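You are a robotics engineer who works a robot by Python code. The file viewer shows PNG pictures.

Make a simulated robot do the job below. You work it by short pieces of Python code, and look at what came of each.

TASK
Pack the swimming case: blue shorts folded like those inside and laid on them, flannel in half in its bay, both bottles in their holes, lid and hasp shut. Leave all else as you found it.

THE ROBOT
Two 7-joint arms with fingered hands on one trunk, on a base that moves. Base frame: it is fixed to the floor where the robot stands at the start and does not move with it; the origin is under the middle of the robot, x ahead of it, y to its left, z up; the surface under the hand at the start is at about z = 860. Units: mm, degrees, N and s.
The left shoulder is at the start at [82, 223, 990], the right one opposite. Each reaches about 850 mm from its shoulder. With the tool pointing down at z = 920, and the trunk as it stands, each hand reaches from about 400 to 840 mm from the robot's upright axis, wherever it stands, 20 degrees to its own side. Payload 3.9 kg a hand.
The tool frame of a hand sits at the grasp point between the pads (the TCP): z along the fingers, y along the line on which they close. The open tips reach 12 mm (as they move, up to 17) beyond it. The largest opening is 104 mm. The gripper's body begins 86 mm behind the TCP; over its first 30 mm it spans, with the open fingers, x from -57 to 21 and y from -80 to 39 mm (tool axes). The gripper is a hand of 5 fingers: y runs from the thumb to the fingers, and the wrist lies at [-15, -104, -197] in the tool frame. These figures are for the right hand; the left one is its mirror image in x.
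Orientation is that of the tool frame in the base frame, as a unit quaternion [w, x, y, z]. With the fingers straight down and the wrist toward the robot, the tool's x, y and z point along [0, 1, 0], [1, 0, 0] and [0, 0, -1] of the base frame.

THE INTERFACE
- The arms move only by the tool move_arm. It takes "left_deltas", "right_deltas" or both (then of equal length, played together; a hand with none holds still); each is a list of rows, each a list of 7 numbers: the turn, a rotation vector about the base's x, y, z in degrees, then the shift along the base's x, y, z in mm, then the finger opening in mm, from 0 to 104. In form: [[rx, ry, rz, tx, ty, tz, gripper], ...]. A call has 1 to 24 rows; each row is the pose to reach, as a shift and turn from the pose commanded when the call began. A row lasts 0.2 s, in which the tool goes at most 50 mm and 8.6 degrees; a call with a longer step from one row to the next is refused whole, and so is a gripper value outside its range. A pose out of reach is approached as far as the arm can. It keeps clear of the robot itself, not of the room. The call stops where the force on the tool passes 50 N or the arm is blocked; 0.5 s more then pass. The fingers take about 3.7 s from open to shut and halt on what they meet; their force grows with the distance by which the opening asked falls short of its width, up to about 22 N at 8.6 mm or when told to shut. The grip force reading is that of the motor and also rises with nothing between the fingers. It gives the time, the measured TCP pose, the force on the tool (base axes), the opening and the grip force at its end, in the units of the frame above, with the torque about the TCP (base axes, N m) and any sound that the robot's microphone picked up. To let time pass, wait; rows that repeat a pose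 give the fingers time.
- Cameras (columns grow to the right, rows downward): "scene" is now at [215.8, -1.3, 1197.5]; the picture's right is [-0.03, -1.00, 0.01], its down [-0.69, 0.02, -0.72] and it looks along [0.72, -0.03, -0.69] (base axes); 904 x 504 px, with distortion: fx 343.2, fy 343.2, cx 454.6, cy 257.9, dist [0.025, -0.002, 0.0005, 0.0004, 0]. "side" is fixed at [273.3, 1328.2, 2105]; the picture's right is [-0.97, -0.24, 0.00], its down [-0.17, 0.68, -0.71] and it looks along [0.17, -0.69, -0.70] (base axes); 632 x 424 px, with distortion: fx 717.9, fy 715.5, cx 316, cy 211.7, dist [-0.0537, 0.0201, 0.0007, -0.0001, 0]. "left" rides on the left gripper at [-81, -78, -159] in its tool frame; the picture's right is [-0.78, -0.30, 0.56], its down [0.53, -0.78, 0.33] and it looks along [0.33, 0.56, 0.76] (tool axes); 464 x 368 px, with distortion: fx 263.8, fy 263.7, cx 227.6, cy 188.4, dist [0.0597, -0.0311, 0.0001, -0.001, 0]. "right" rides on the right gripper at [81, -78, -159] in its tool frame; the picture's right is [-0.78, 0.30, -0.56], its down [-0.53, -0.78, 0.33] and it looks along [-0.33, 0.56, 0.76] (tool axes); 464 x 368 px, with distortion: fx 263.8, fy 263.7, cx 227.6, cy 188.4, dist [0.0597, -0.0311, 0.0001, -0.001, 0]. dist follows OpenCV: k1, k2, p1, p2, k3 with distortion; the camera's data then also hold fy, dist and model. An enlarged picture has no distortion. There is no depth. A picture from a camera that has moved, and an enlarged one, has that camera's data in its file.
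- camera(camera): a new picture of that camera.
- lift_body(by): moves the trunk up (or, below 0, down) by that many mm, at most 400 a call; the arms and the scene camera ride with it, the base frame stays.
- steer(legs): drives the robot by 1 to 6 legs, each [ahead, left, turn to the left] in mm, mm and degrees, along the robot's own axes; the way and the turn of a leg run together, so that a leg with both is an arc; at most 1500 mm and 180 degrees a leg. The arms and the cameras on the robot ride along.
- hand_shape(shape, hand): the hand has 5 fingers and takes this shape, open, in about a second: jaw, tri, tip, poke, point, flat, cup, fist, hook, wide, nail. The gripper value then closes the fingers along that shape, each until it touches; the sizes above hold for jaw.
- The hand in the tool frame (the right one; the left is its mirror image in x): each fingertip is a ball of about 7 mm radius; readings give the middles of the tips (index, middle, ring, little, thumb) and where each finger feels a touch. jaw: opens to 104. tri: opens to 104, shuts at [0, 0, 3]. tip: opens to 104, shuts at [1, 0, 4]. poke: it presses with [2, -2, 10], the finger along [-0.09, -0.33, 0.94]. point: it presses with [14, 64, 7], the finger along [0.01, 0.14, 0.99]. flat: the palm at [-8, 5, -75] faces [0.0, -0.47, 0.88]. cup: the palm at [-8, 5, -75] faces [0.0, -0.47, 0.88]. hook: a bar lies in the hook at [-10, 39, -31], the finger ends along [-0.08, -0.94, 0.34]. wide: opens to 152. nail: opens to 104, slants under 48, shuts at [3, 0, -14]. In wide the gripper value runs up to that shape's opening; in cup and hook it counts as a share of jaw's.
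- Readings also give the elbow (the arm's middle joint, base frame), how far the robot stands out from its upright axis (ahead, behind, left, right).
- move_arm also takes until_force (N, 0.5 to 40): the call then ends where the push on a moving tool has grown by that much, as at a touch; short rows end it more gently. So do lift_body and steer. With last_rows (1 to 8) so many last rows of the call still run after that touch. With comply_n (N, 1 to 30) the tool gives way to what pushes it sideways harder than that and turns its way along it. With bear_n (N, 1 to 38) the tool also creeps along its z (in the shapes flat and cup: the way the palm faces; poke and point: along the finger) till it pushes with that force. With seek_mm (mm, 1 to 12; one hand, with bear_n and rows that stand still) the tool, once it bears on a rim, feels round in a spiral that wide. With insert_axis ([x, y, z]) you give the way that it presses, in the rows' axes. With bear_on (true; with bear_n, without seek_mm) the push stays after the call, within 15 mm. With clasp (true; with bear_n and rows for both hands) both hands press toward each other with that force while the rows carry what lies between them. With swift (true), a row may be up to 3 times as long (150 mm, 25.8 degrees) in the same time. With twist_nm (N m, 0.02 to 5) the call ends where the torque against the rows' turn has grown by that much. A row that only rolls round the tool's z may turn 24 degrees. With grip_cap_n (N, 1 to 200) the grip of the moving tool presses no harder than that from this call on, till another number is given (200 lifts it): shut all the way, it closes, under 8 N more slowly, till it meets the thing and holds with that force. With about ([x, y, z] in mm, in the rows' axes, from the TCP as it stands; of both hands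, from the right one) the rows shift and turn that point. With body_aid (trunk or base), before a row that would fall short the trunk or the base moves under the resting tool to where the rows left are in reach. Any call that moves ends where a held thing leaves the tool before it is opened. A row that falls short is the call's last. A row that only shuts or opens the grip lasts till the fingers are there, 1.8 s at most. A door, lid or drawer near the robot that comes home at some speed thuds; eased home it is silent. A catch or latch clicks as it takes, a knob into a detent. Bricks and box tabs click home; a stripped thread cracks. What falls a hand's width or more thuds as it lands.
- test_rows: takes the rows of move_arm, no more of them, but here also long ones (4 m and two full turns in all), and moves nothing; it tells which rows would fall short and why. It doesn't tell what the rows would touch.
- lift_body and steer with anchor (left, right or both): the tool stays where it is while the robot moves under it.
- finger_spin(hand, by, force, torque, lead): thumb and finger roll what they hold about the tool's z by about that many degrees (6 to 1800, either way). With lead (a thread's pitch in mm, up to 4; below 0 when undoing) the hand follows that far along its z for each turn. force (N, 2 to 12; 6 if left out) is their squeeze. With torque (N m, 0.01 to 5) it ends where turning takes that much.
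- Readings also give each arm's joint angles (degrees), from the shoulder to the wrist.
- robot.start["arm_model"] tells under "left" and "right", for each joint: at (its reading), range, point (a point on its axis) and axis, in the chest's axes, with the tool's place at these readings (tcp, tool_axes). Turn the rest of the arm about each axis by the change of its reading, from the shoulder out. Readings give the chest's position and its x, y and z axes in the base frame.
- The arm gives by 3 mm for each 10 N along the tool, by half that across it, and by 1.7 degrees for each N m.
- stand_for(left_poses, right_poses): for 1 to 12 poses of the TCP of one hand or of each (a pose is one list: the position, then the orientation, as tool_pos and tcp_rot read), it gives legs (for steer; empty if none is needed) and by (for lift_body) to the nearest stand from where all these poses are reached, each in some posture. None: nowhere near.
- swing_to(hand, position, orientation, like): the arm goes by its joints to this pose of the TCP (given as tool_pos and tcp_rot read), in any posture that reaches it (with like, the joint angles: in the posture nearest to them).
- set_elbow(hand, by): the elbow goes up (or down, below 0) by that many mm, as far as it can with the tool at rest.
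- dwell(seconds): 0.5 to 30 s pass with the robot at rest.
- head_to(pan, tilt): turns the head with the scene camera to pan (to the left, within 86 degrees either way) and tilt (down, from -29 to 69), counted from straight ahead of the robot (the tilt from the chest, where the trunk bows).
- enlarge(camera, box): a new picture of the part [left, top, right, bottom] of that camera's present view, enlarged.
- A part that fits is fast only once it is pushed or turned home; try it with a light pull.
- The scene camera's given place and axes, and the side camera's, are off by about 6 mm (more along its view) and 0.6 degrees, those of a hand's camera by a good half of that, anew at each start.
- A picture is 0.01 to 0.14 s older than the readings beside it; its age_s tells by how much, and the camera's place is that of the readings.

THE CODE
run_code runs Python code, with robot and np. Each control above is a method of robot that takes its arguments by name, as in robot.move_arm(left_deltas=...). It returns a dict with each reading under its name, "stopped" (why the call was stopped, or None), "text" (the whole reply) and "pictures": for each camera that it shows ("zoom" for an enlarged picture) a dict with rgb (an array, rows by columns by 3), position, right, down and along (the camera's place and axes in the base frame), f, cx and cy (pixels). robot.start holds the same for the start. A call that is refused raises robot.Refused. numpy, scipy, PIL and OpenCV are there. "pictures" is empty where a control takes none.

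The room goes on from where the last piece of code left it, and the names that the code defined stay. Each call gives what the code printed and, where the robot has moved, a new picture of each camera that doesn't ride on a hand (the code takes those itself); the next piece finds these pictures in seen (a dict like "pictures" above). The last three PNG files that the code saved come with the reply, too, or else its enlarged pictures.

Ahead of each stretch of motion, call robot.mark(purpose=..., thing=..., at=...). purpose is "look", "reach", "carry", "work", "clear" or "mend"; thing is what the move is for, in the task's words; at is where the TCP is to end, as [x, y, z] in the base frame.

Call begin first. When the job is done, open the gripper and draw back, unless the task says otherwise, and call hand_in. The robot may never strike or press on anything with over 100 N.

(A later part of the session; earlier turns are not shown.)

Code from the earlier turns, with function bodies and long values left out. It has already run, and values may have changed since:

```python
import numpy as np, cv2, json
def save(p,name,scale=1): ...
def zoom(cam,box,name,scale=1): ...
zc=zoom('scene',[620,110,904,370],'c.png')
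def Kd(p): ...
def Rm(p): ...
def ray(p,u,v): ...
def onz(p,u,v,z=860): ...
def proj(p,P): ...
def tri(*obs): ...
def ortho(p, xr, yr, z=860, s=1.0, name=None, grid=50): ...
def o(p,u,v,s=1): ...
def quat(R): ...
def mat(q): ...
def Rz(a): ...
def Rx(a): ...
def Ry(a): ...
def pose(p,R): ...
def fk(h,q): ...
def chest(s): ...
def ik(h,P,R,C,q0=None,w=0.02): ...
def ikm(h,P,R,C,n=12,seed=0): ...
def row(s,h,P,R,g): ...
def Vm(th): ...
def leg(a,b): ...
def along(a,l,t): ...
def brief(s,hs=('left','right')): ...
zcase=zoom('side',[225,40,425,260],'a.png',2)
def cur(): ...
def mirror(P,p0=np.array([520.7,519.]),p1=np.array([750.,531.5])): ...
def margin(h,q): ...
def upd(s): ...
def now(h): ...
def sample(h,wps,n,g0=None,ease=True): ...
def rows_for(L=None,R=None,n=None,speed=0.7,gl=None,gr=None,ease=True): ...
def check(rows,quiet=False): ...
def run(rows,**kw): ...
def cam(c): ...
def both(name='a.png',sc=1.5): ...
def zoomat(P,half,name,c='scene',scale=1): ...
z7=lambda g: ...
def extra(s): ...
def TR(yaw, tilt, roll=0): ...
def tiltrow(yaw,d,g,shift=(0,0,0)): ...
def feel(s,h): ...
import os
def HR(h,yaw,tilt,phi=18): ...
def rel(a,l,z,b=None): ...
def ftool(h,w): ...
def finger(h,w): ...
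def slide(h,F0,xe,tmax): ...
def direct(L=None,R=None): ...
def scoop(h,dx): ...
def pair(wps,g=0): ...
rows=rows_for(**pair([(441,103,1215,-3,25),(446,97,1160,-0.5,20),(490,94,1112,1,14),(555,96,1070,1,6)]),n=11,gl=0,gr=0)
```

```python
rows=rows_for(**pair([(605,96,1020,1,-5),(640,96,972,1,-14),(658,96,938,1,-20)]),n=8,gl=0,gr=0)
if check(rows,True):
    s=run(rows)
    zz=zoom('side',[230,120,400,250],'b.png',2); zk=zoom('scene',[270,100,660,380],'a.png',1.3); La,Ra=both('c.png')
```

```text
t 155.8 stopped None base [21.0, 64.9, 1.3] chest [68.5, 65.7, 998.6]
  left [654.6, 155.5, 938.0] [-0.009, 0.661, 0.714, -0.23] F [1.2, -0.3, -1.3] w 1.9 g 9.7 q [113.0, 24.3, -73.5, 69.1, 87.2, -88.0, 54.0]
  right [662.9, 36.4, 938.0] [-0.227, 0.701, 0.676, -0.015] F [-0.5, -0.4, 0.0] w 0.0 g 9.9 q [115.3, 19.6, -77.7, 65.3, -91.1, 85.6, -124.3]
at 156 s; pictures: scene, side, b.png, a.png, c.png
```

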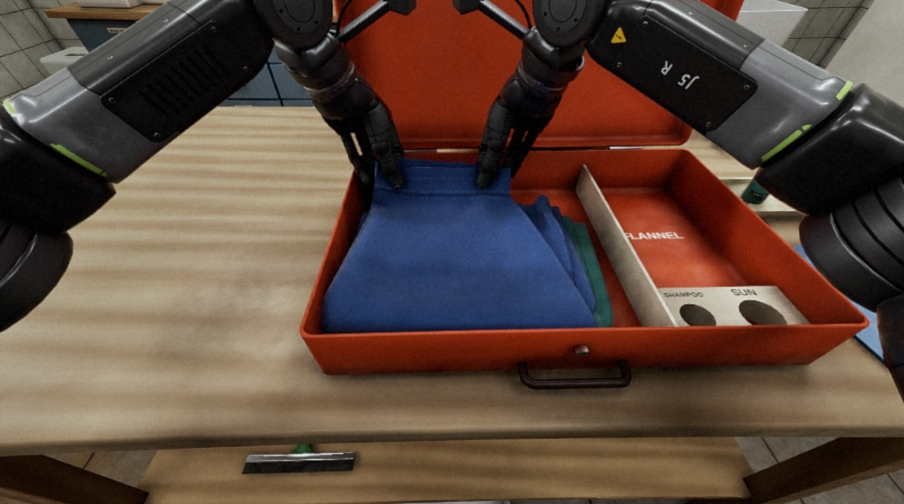

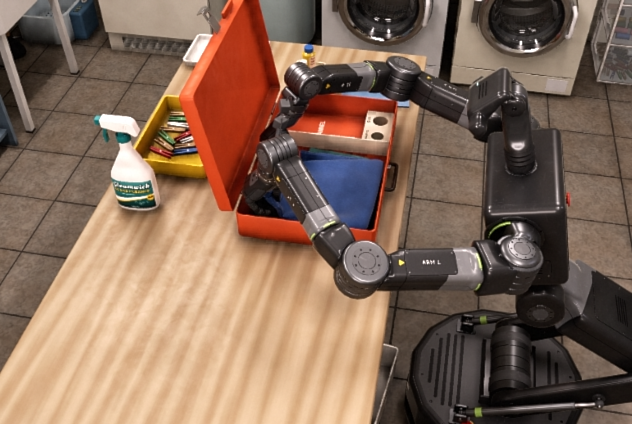

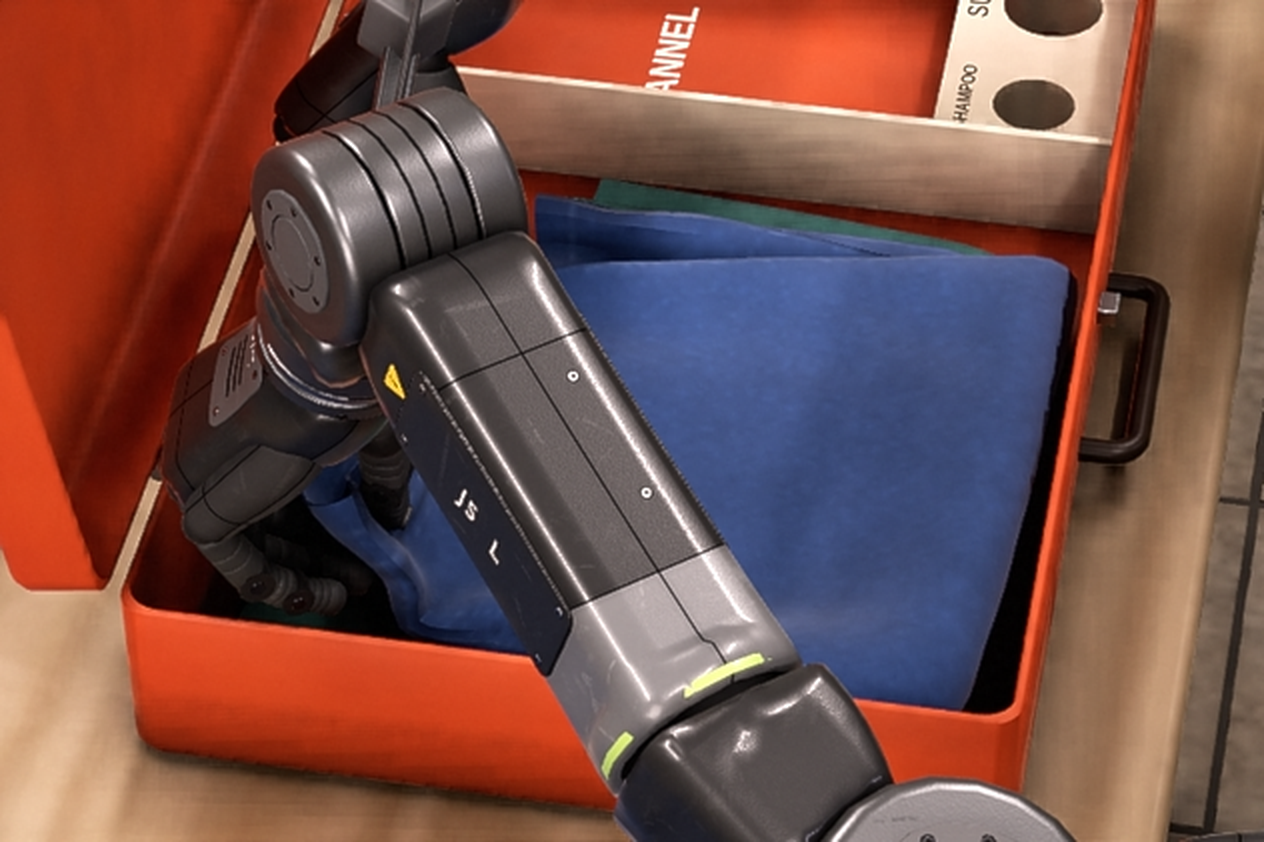

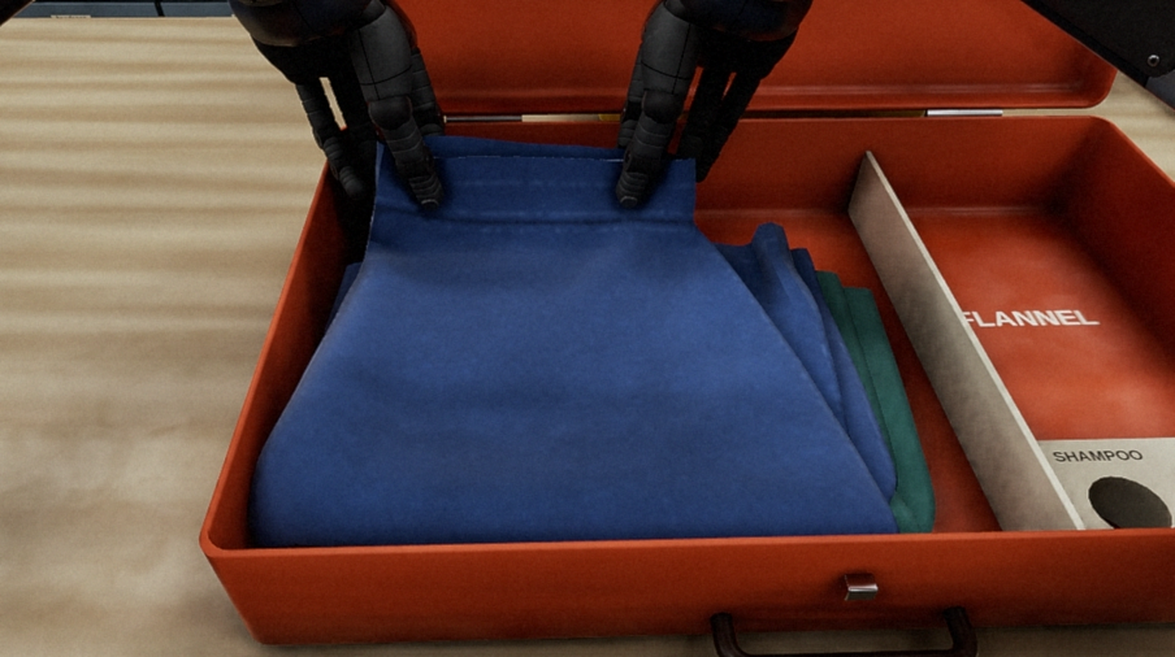

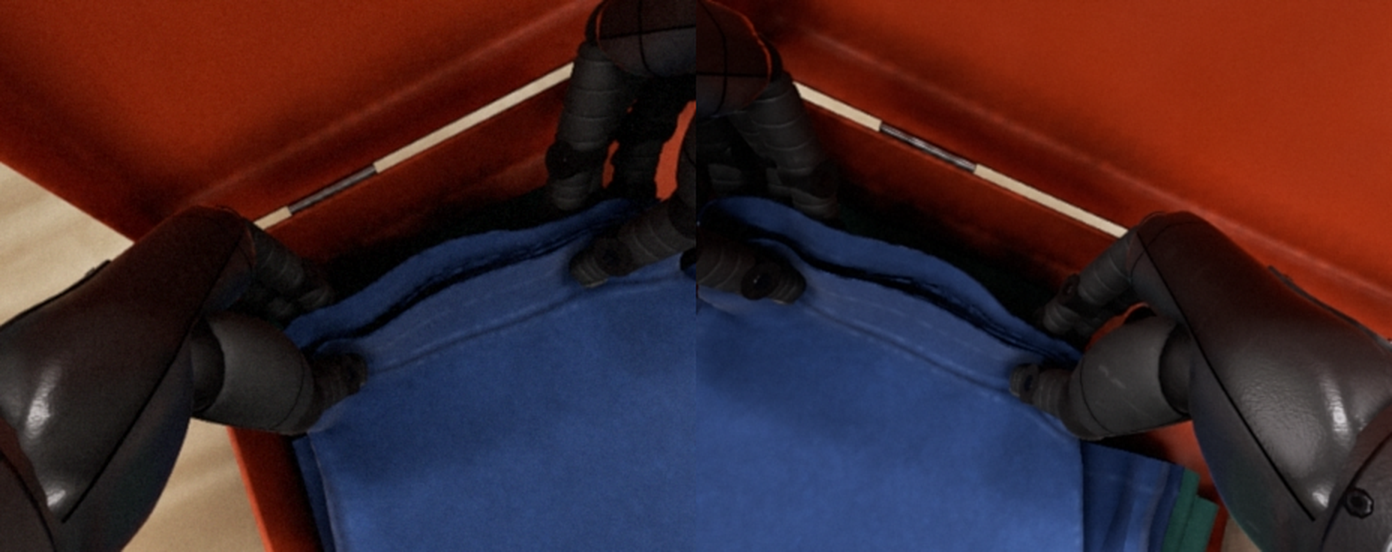

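```python
robot.mark(purpose='clear',thing='blue shorts',at=[620,20,1020])
pl,pr=now('left')[0],now('right')[0]
def rel_path(h,p,dy):
    return [(p+[1,0,-2],HR(h,1,-19),10),(p+[2,0,-3],HR(h,1,-17),20),(p+[3,dy*0.3,-3],HR(h,1,-15),30),(p+[4,dy*0.6,-3],HR(h,1,-13),40),(p+[5,dy,-2],HR(h,1,-11),50),(p+[6,dy,-2],HR(h,1,-9),58),(p+[6,dy,-2],HR(h,1,-8),58),(p+[6,dy,-2],HR(h,1,-7),58),(p+[6,dy,-2],HR(h,1,-6),58),(p+[6,dy,0],HR(h,1,-5),58),(p+[6,dy,8],HR(h,1,-4),58),(p+[4,dy,25],HR(h,1,-3),58),(p+[-4,dy*0.5,50],HR(h,1,-1),58),(p+[-18,0,72],HR(h,1,0),58),(p+[-30,0,84],HR(h,1,0),58)]
rows=direct(rel_path('left',pl,-6),rel_path('right',pr,-6))
if check(rows,True):
    s=run(rows)
    zz=zoom('side',[230,120,400,250],'b.png',2); zk=zoom('scene',[270,100,660,380],'a.png',1.3); La,Ra=both('c.png')
```

```text
t 159.9 stopped None base [21.0, 64.8, 1.3] chest [68.3, 65.7, 998.0]
  left [624.6, 156.1, 1022.5] [0.109, 0.691, 0.706, -0.111] F [0.2, 0.0, -0.8] w 55.9 g 0.0 q [119.4, 32.2, -70.5, 89.6, 78.7, -84.5, 63.8]
  right [632.3, 36.8, 1022.3] [-0.113, 0.694, 0.702, 0.109] F [0.1, -1.2, 0.1] w 56.2 g 0.0 q [123.4, 27.8, -76.8, 86.9, -99.9, 80.9, -112.1]
at 160 s; pictures: scene, side, b.png, a.png, c.png
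```

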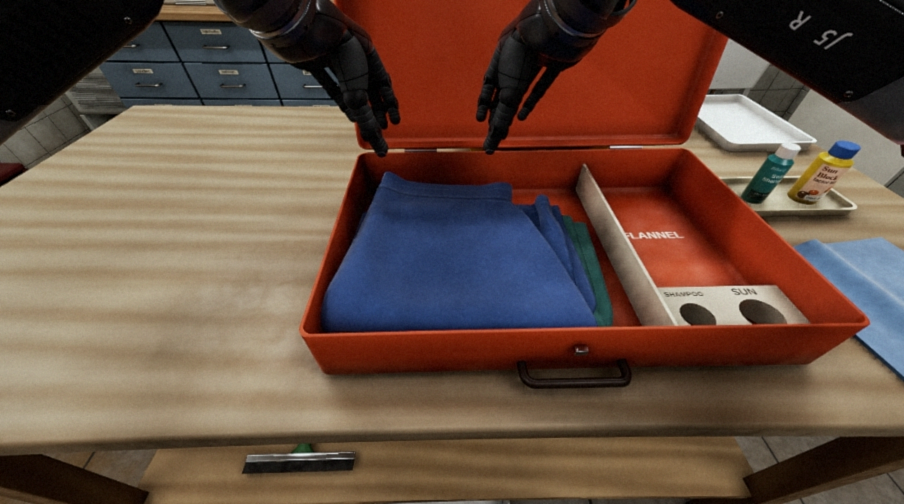

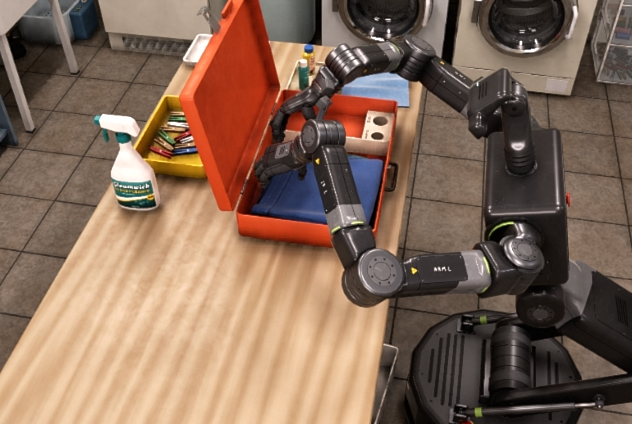

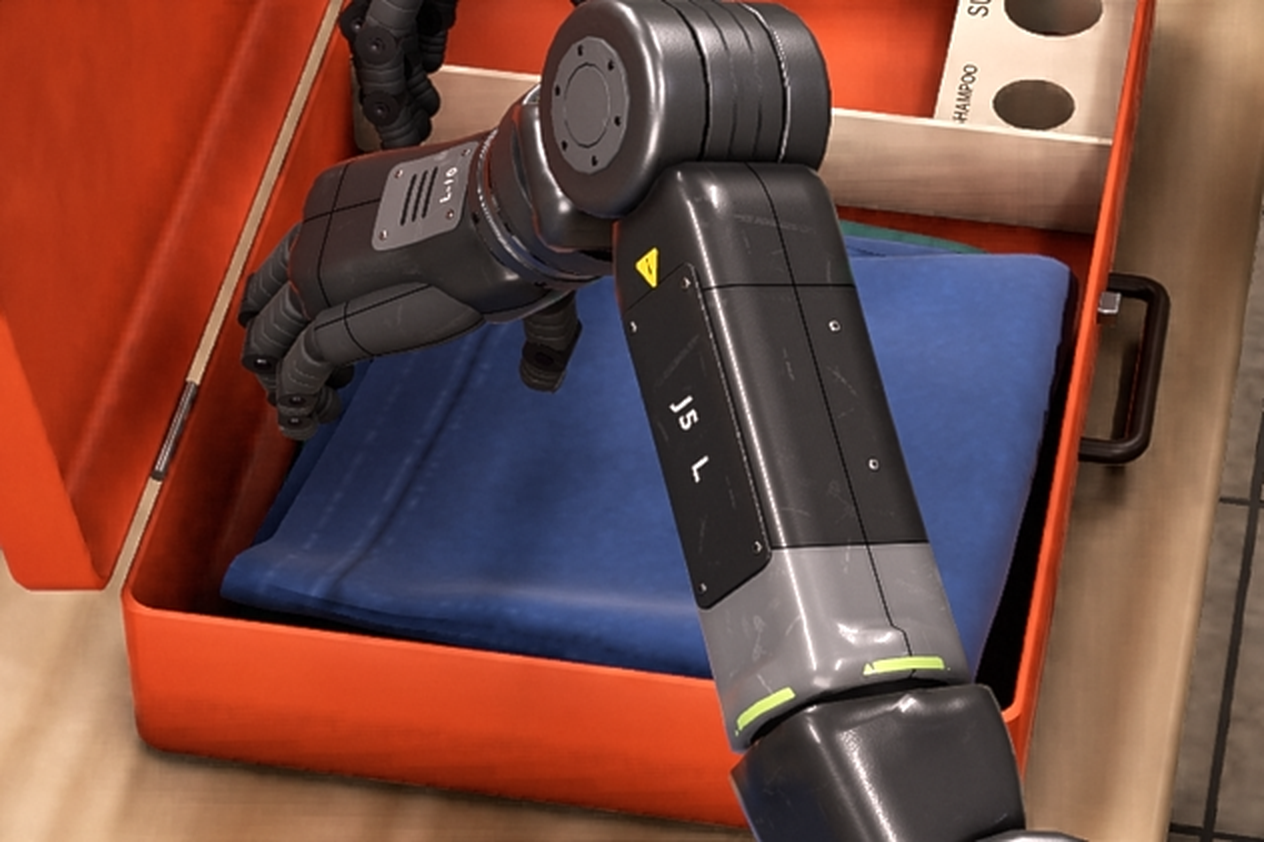

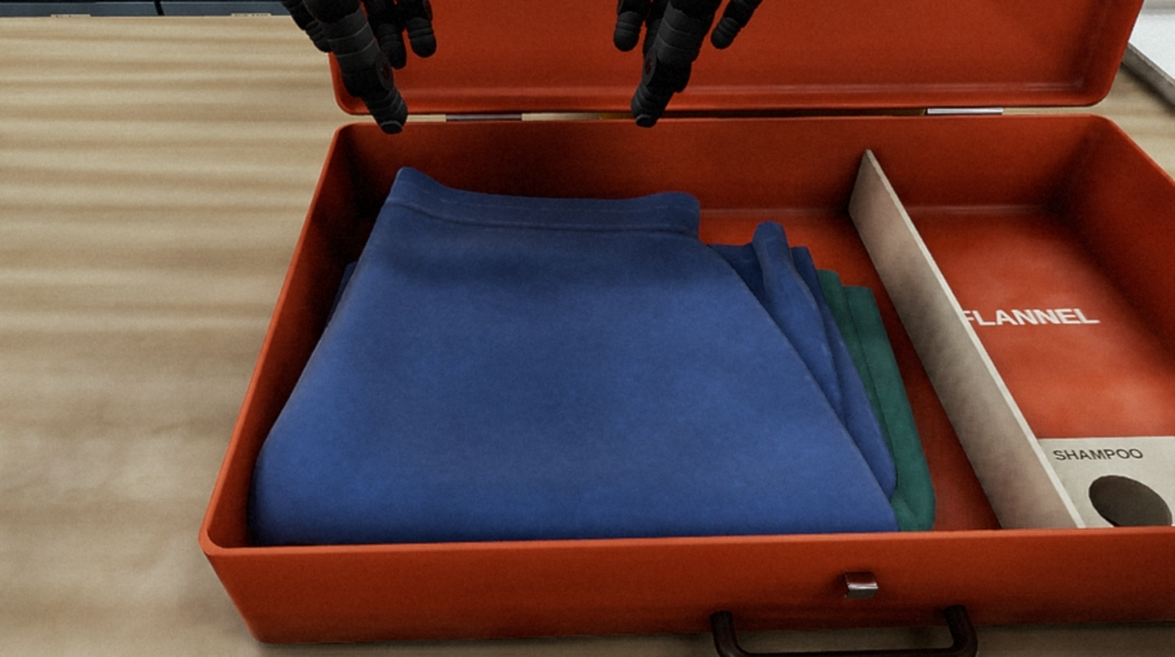

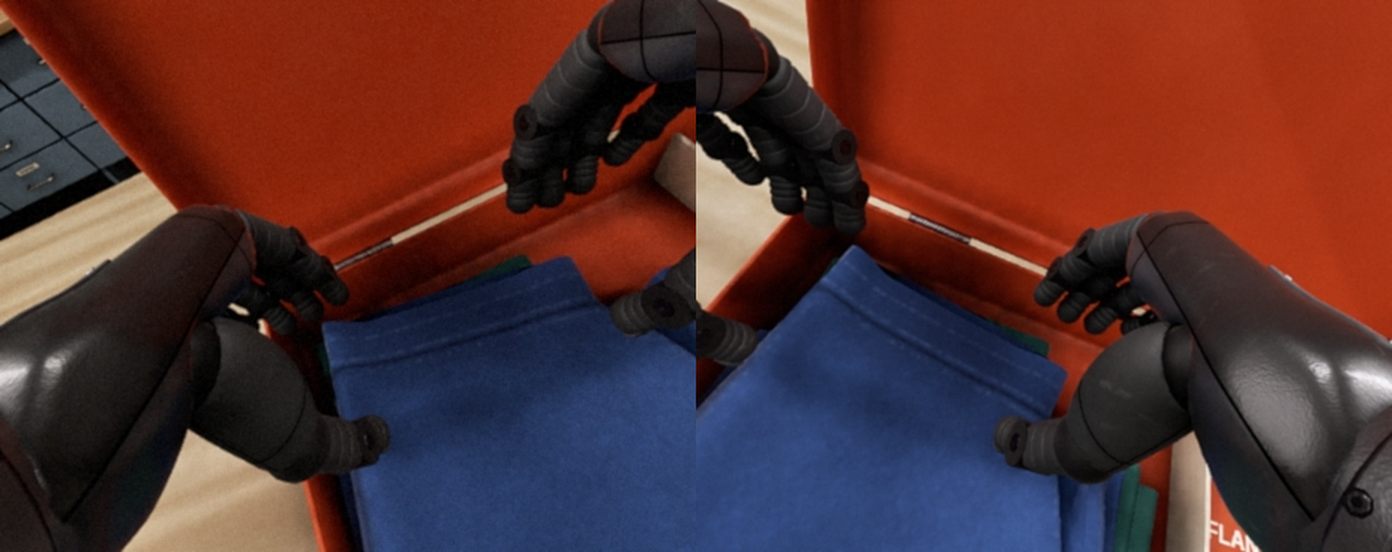

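```python
print('far-right',tri(o(zc,631,224),o(zcase,699,110,2)))
print('near-left',tri(o(zc,652,482),o(zcase,953,256,2)))
print('near-right side',onz(*o(zcase,944,115,2),z=863).round(1))
print('rack back edge',tri(o(zc,434,310),o(zcase,795,272,2)))
print('sun hole',tri(o(zc,403,355),o(zcase,842,310,2)),'shampoo hole',tri(o(zc,294,364),o(zcase,831,369,2)))
ortho(zc,(360,800),(-640,-100),863,2,'a.png'); ortho(zcase,(360,800),(-680,-100),863,2,'b.png'); None
```

```text
far-right (array([ 645.2, -550.2,  851. ]), [4.3, 4.3])
near-left (array([ 410.1, -392. ,  853.4]), [7.1, 7.1])
near-right side [ 447.3 -579.8  863. ]
rack back edge (array([ 518. , -300.6,  886.6]), [5.8, 5.8])
sun hole (array([ 474.8, -256.1,  892.9]), [5.3, 5.3]) shampoo hole (array([ 469.9, -187.3,  892.8]), [5.3, 5.3])
at 160 s; pictures: a.png, b.png
```

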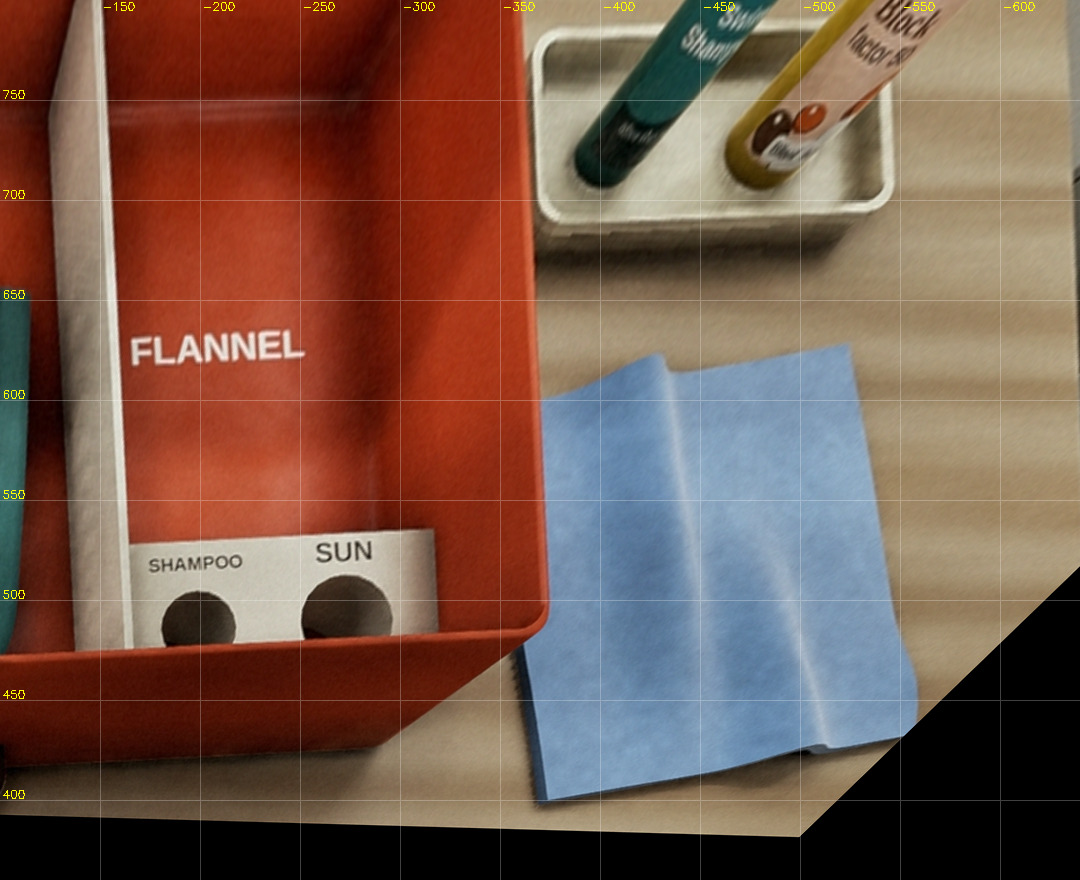

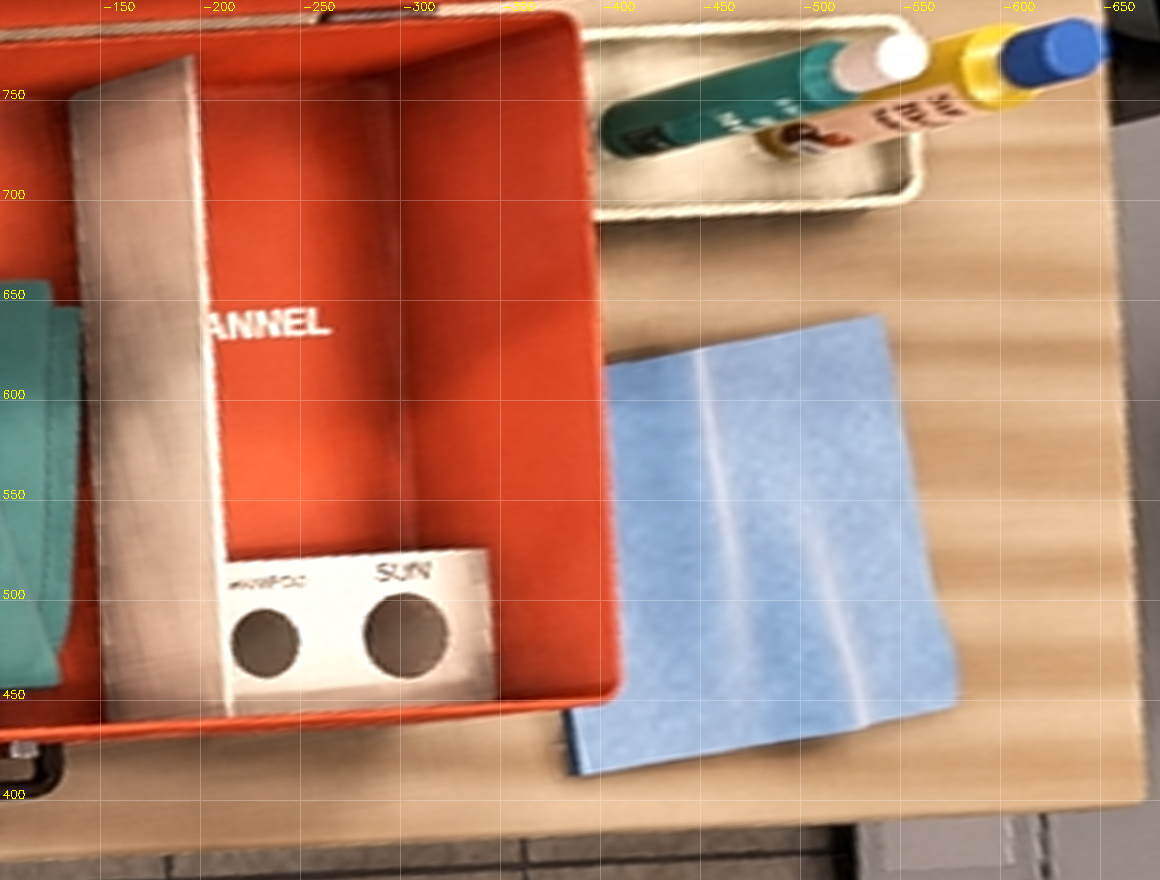

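```python
robot.mark(purpose='reach',thing='flannel',at=[425,-525,880])
s=upd(robot.steer(legs=[leg(s['robot x, y, heading'],[-180,-478,2.6])])); brief(s)
La,Ra=both('a.png'); S7=cam('scene'); zf=zoom('scene',[330,110,600,290],'b.png',1.3)
ortho(zf,(340,680),(-660,-280),862,2.5,'c.png',grid=20); None
```

```text
t 163.4 stopped None base [-182.5, -480.7, 2.8] chest [-131.9, -475.7, 997.9]
  left [422.5, -371.6, 1021.9] [0.11, 0.682, 0.715, -0.11] F [0.4, -0.1, -0.5] w 55.9 g 0.0 q [119.3, 32.2, -70.5, 89.5, 78.7, -84.5, 63.7]
  right [432.6, -490.9, 1022.2] [-0.114, 0.686, 0.711, 0.108] F [0.3, -1.2, 0.3] w 56.2 g 0.0 q [123.4, 27.8, -76.8, 86.9, -99.9, 80.9, -112.1]
at 163 s; pictures: scene, side, a.png, b.png, c.png
```

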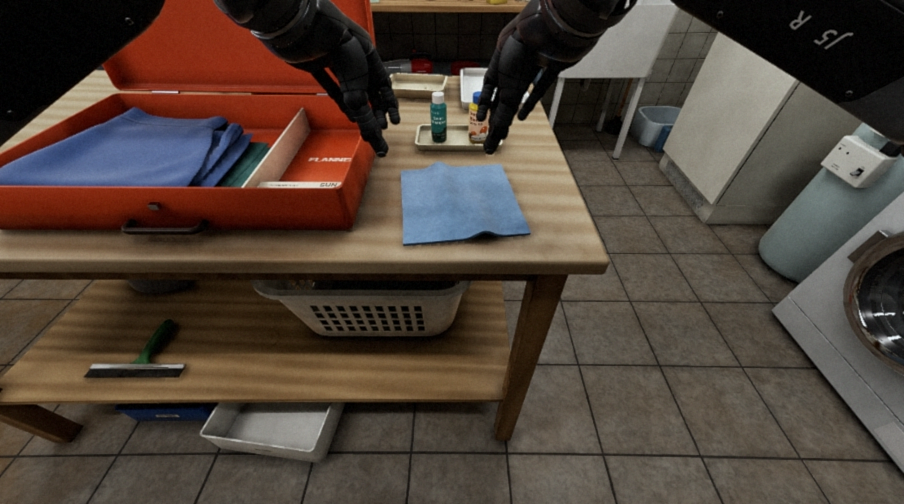

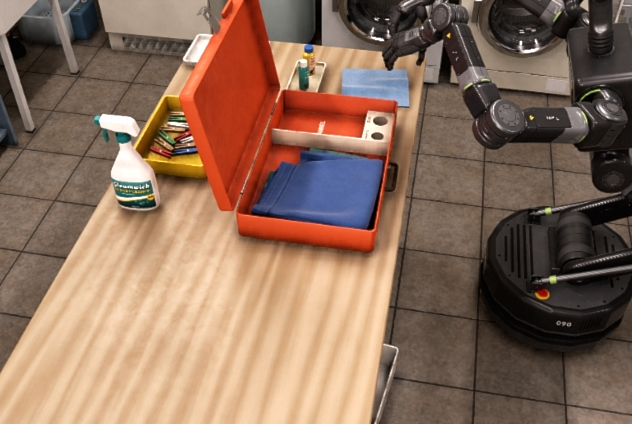

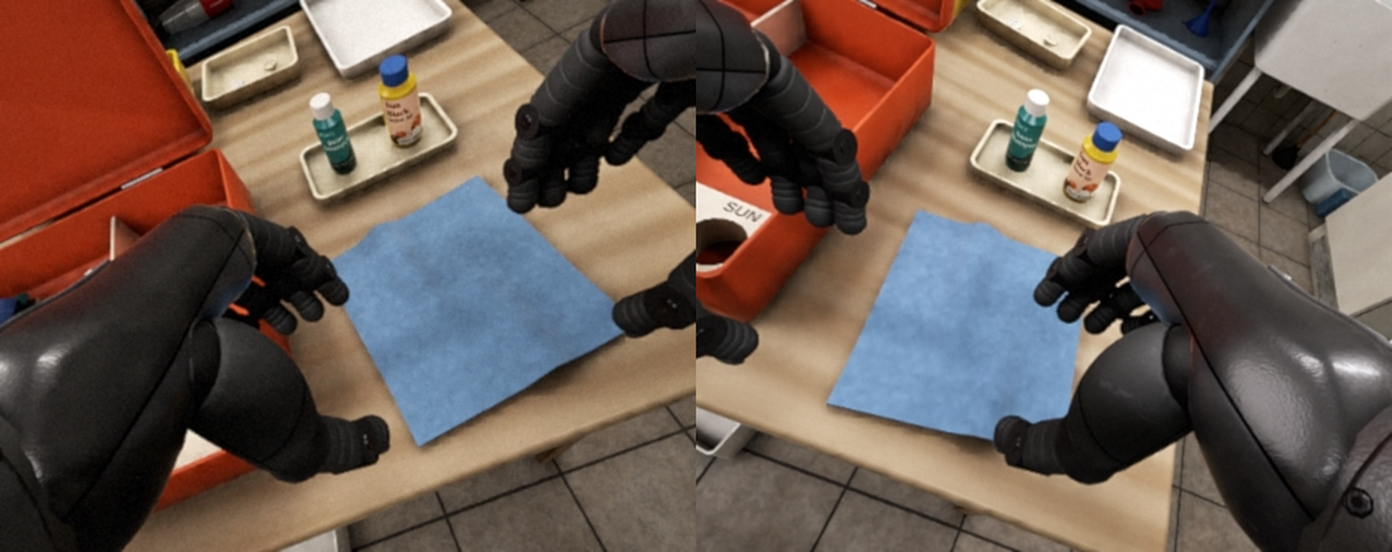

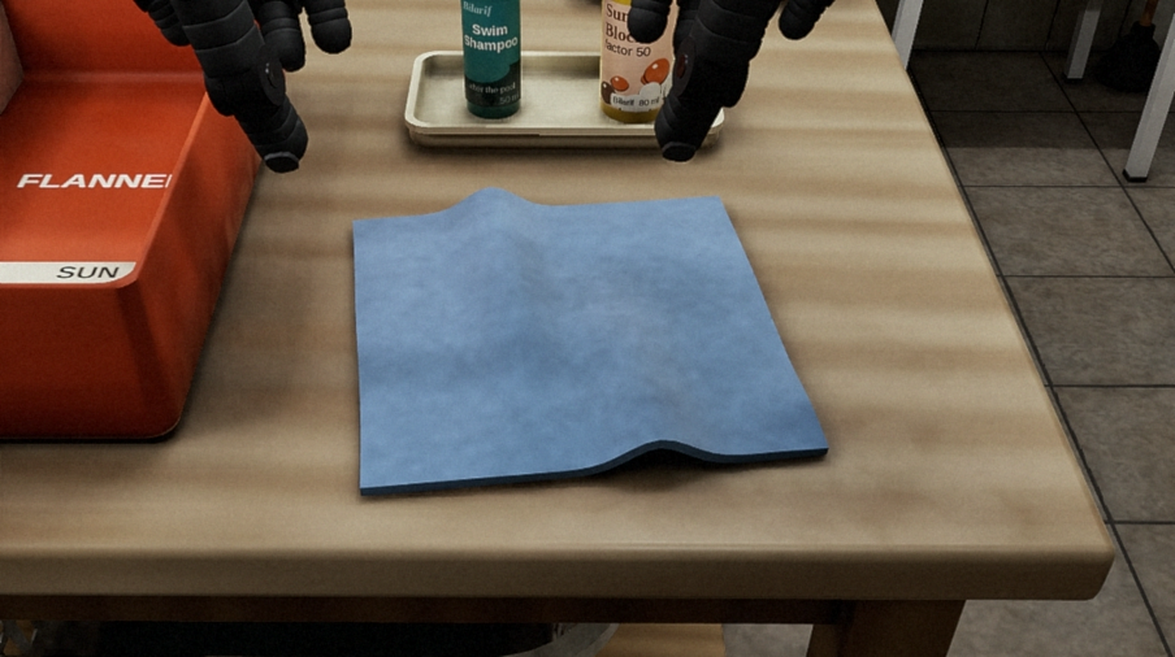

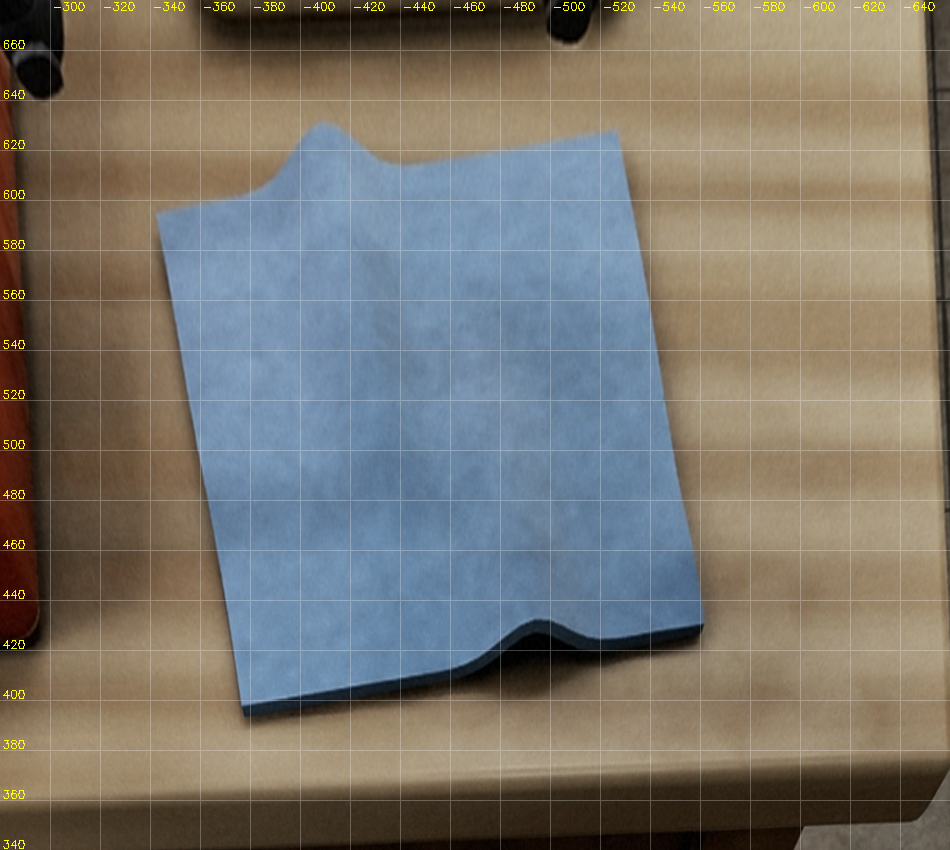

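```python
print('near-left',tri(o(La,420,446,1.5),o(Ra,827-696,403,1.5)), tri(o(La,420,446,1.5),o(Ra,827-696,403,1.5),o(zf,360,488,1.3)))
print('far-left',onz(*o(Ra,917-696,210,1.5),z=863).round(1),'far-right',onz(*o(La,479,176,1.5),z=863).round(1))
print('edge L',onz(*o(La,350,520,1.5),z=858).round(1),onz(*o(La,690,387,1.5),z=858).round(1))
print('edge R',onz(*o(Ra,760-696,430,1.5),z=858).round(1),onz(*o(Ra,1080-696,550,1.5),z=858).round(1))
print('shampoo cap',tri(o(La,321,100,1.5),o(Ra,1038-696,96,1.5)),'sun cap',tri(o(La,393,63,1.5),o(Ra,1108-696,130,1.5)))
ortho(La,(340,680),(-660,-280),862,2.2,'a.png',grid=20); ortho(Ra,(340,680),(-660,-280),862,2.2,'b.png',grid=20)
zb1=zoom('left',[180,20,320,140],'/tmp/x.png'); zb2=zoom('right',[170,40,310,160],'/tmp/x.png'); os.remove('/tmp/x.png')
save({'rgb':np.concatenate([zb1['rgb'],zb2['rgb']],1)},'c.png',1.5)
```

```text
near-left (array([ 403.2, -377.7,  842.6]), [0.3, 0.3]) (array([ 400.8, -378.8,  858.7]), [0.4, 2.9, 2.9])
far-left [ 594.8 -348.7  863. ] far-right [ 626.8 -532.   863. ]
edge L [ 368.5 -310.1  858. ] [ 381.4 -570.1  858. ]
edge R [ 369.3 -353.8  858. ] [ 380.3 -601.1  858. ]
shampoo cap (array([ 722.9, -409.2,  953.7]), [0.3, 0.3]) sun cap (array([ 721.6, -487.6,  957.3]), [0.6, 0.6])
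at 163 s; pictures: a.png, b.png, c.png
```

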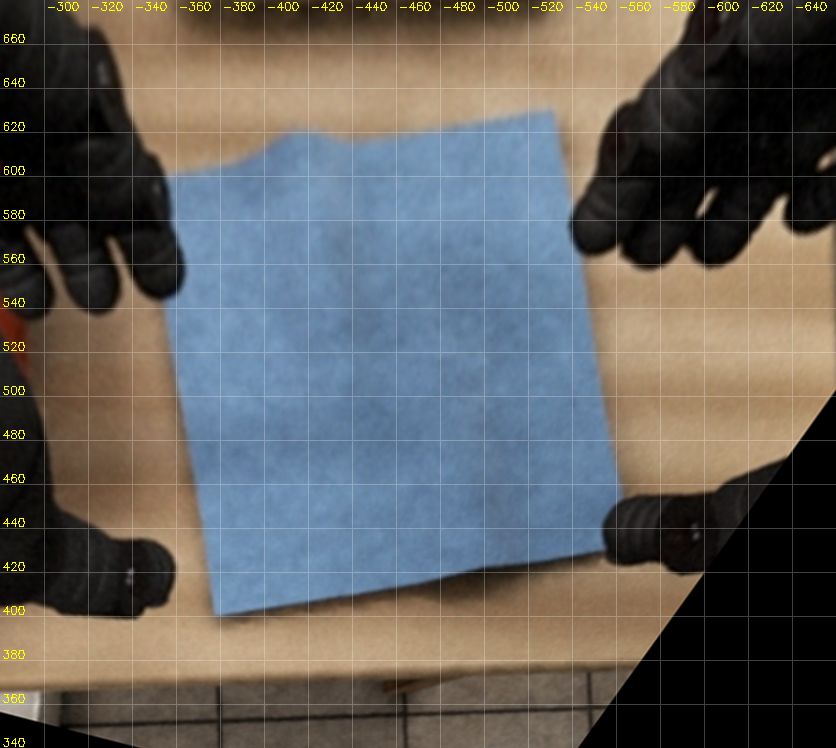

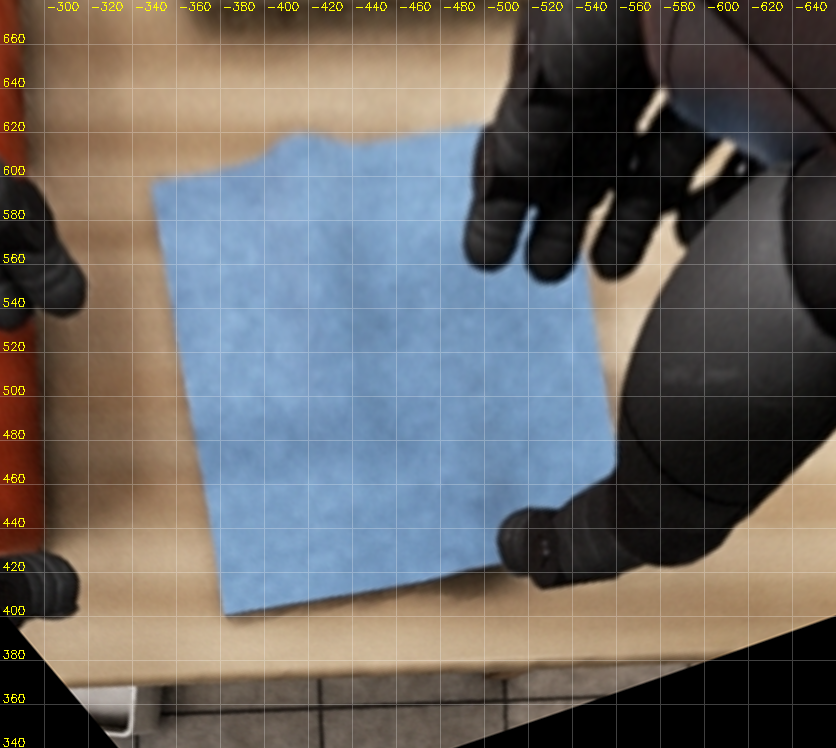

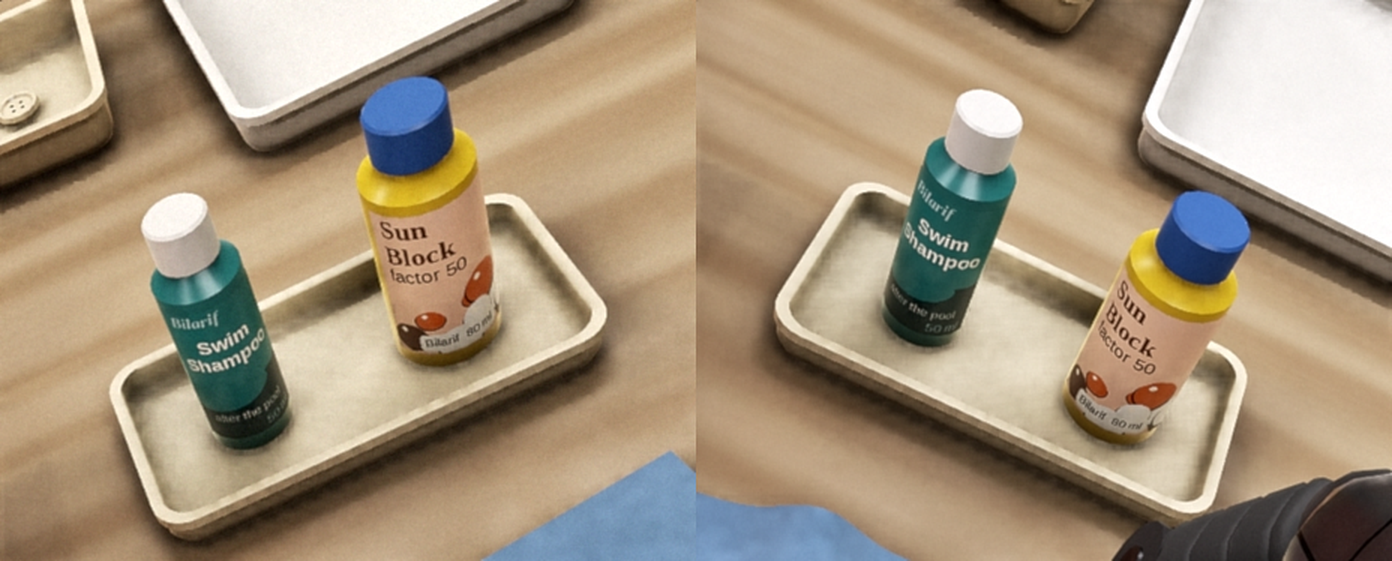

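```python
robot.mark(purpose='reach',thing='flannel',at=[416,-529,880])
def xe(y): return 375-0.046*(y+470)
W=78
def fpose(h,c,yaw,tilt,z,w=W,half=57):
    """c: middle between the two hands' pressing fingertips"""
    R=HR(h,yaw,tilt); sg=1 if h=='left' else -1
    F=np.array([c[0],c[1],z])+Rz(yaw)@np.array([0,sg*(half+17.5),0])
    return (F-R@ftool(h,w),R,w)
c0=np.array([416,-472])+38*np.array([np.cos(np.radians(9.5)),np.sin(np.radians(9.5))])
wl=[fpose('left',c0,8,0,915),fpose('left',c0,9.5,0,874)]; wr=[fpose('right',c0,8,0,915),fpose('right',c0,9.5,0,874)]
rows=rows_for(L=wl,R=wr,n=8)
if check(rows,True):
    s=run(rows)
    s=run(dict(left_deltas=[[0,0,0,0,0,-3,W]]*3,right_deltas=[[0,0,0,0,0,-3,W]]*3),bear_n=3)
    FL,FR=finger('left',W),finger('right',W); print(FL,FR)
    c1=np.array([xe(-470)+7,-470])
    def sl(h,z):
        return [fpose(h,c0+(c1-c0)*u,9.5+(2.7-9.5)*u,28*max(0,(u-0.2)/0.8),z) for u in (0.06,0.16,0.28,0.41,0.54,0.67,0.79,0.9,0.97,1)]
    rows=direct(sl('left',FL[2]),sl('right',FR[2]))
    if check(rows,True):
        robot.mark(purpose='work',thing='flannel',at=[343,-529,853])
        s=run(rows,bear_n=3); print(finger('left',W),finger('right',W))
    La,Ra=both('a.png'); zf=zoom('scene',[330,140,600,320],'b.png',1.3); ortho(zf,(320,620),(-620,-320),862,2.5,'c.png',grid=20)
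```

```text
t 166.2 stopped None base [-182.6, -480.7, 2.8] chest [-132.5, -476.9, 998.4]
  left [398.0, -418.0, 881.9] [0.118, 0.64, 0.752, -0.1] F [0.1, 0.0, -0.3] w 79.9 g 0.0 q [107.4, 31.6, -79.0, 106.4, 60.8, -80.2, 87.6]
  right [418.0, -529.9, 881.7] [-0.121, 0.639, 0.753, 0.1] F [0.3, -1.1, 0.1] w 75.5 g 0.1 q [108.0, 40.5, -80.3, 102.7, -107.9, 67.3, -115.2]
t 167.3 stopped None base [-182.6, -480.7, 2.8] chest [-133.4, -476.9, 998.5]
  left [398.4, -418.8, 878.4] [0.119, 0.64, 0.753, -0.096] F [0.1, 0.9, 2.8] w 79.9 g 0.0 q [106.9, 31.4, -79.3, 106.5, 59.8, -80.0, 88.0]
  right [417.7, -529.9, 878.7] [-0.119, 0.64, 0.752, 0.103] F [0.1, -2.0, 3.3] w 75.5 g 0.1 q [107.6, 40.6, -80.5, 102.9, -108.7, 67.0, -114.8]
[ 441.00409646 -394.04631345  871.10987194] [ 465.9118947  -539.77467821  871.01209132]
t 169.9 stopped None base [-182.5, -480.7, 2.8] chest [-133.7, -476.9, 998.6]
  left [335.3, -415.0, 855.8] [0.275, 0.689, 0.668, 0.065] F [0.3, 0.8, 2.9] w 79.9 g 0.1 q [97.4, 40.0, -86.9, 135.3, 18.7, -81.3, 100.7]
  right [341.1, -528.2, 854.4] [0.056, 0.632, 0.722, 0.276] F [1.5, -2.0, 2.4] w 76.2 g 0.1 q [96.2, 47.5, -85.8, 137.5, -161.1, 76.4, -82.1]
[ 378.7761035  -395.45739237  870.25388916] [ 386.21966961 -543.22533949  869.21399972]
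at 170 s; pictures: scene, side, a.png, b.png, c.png
```

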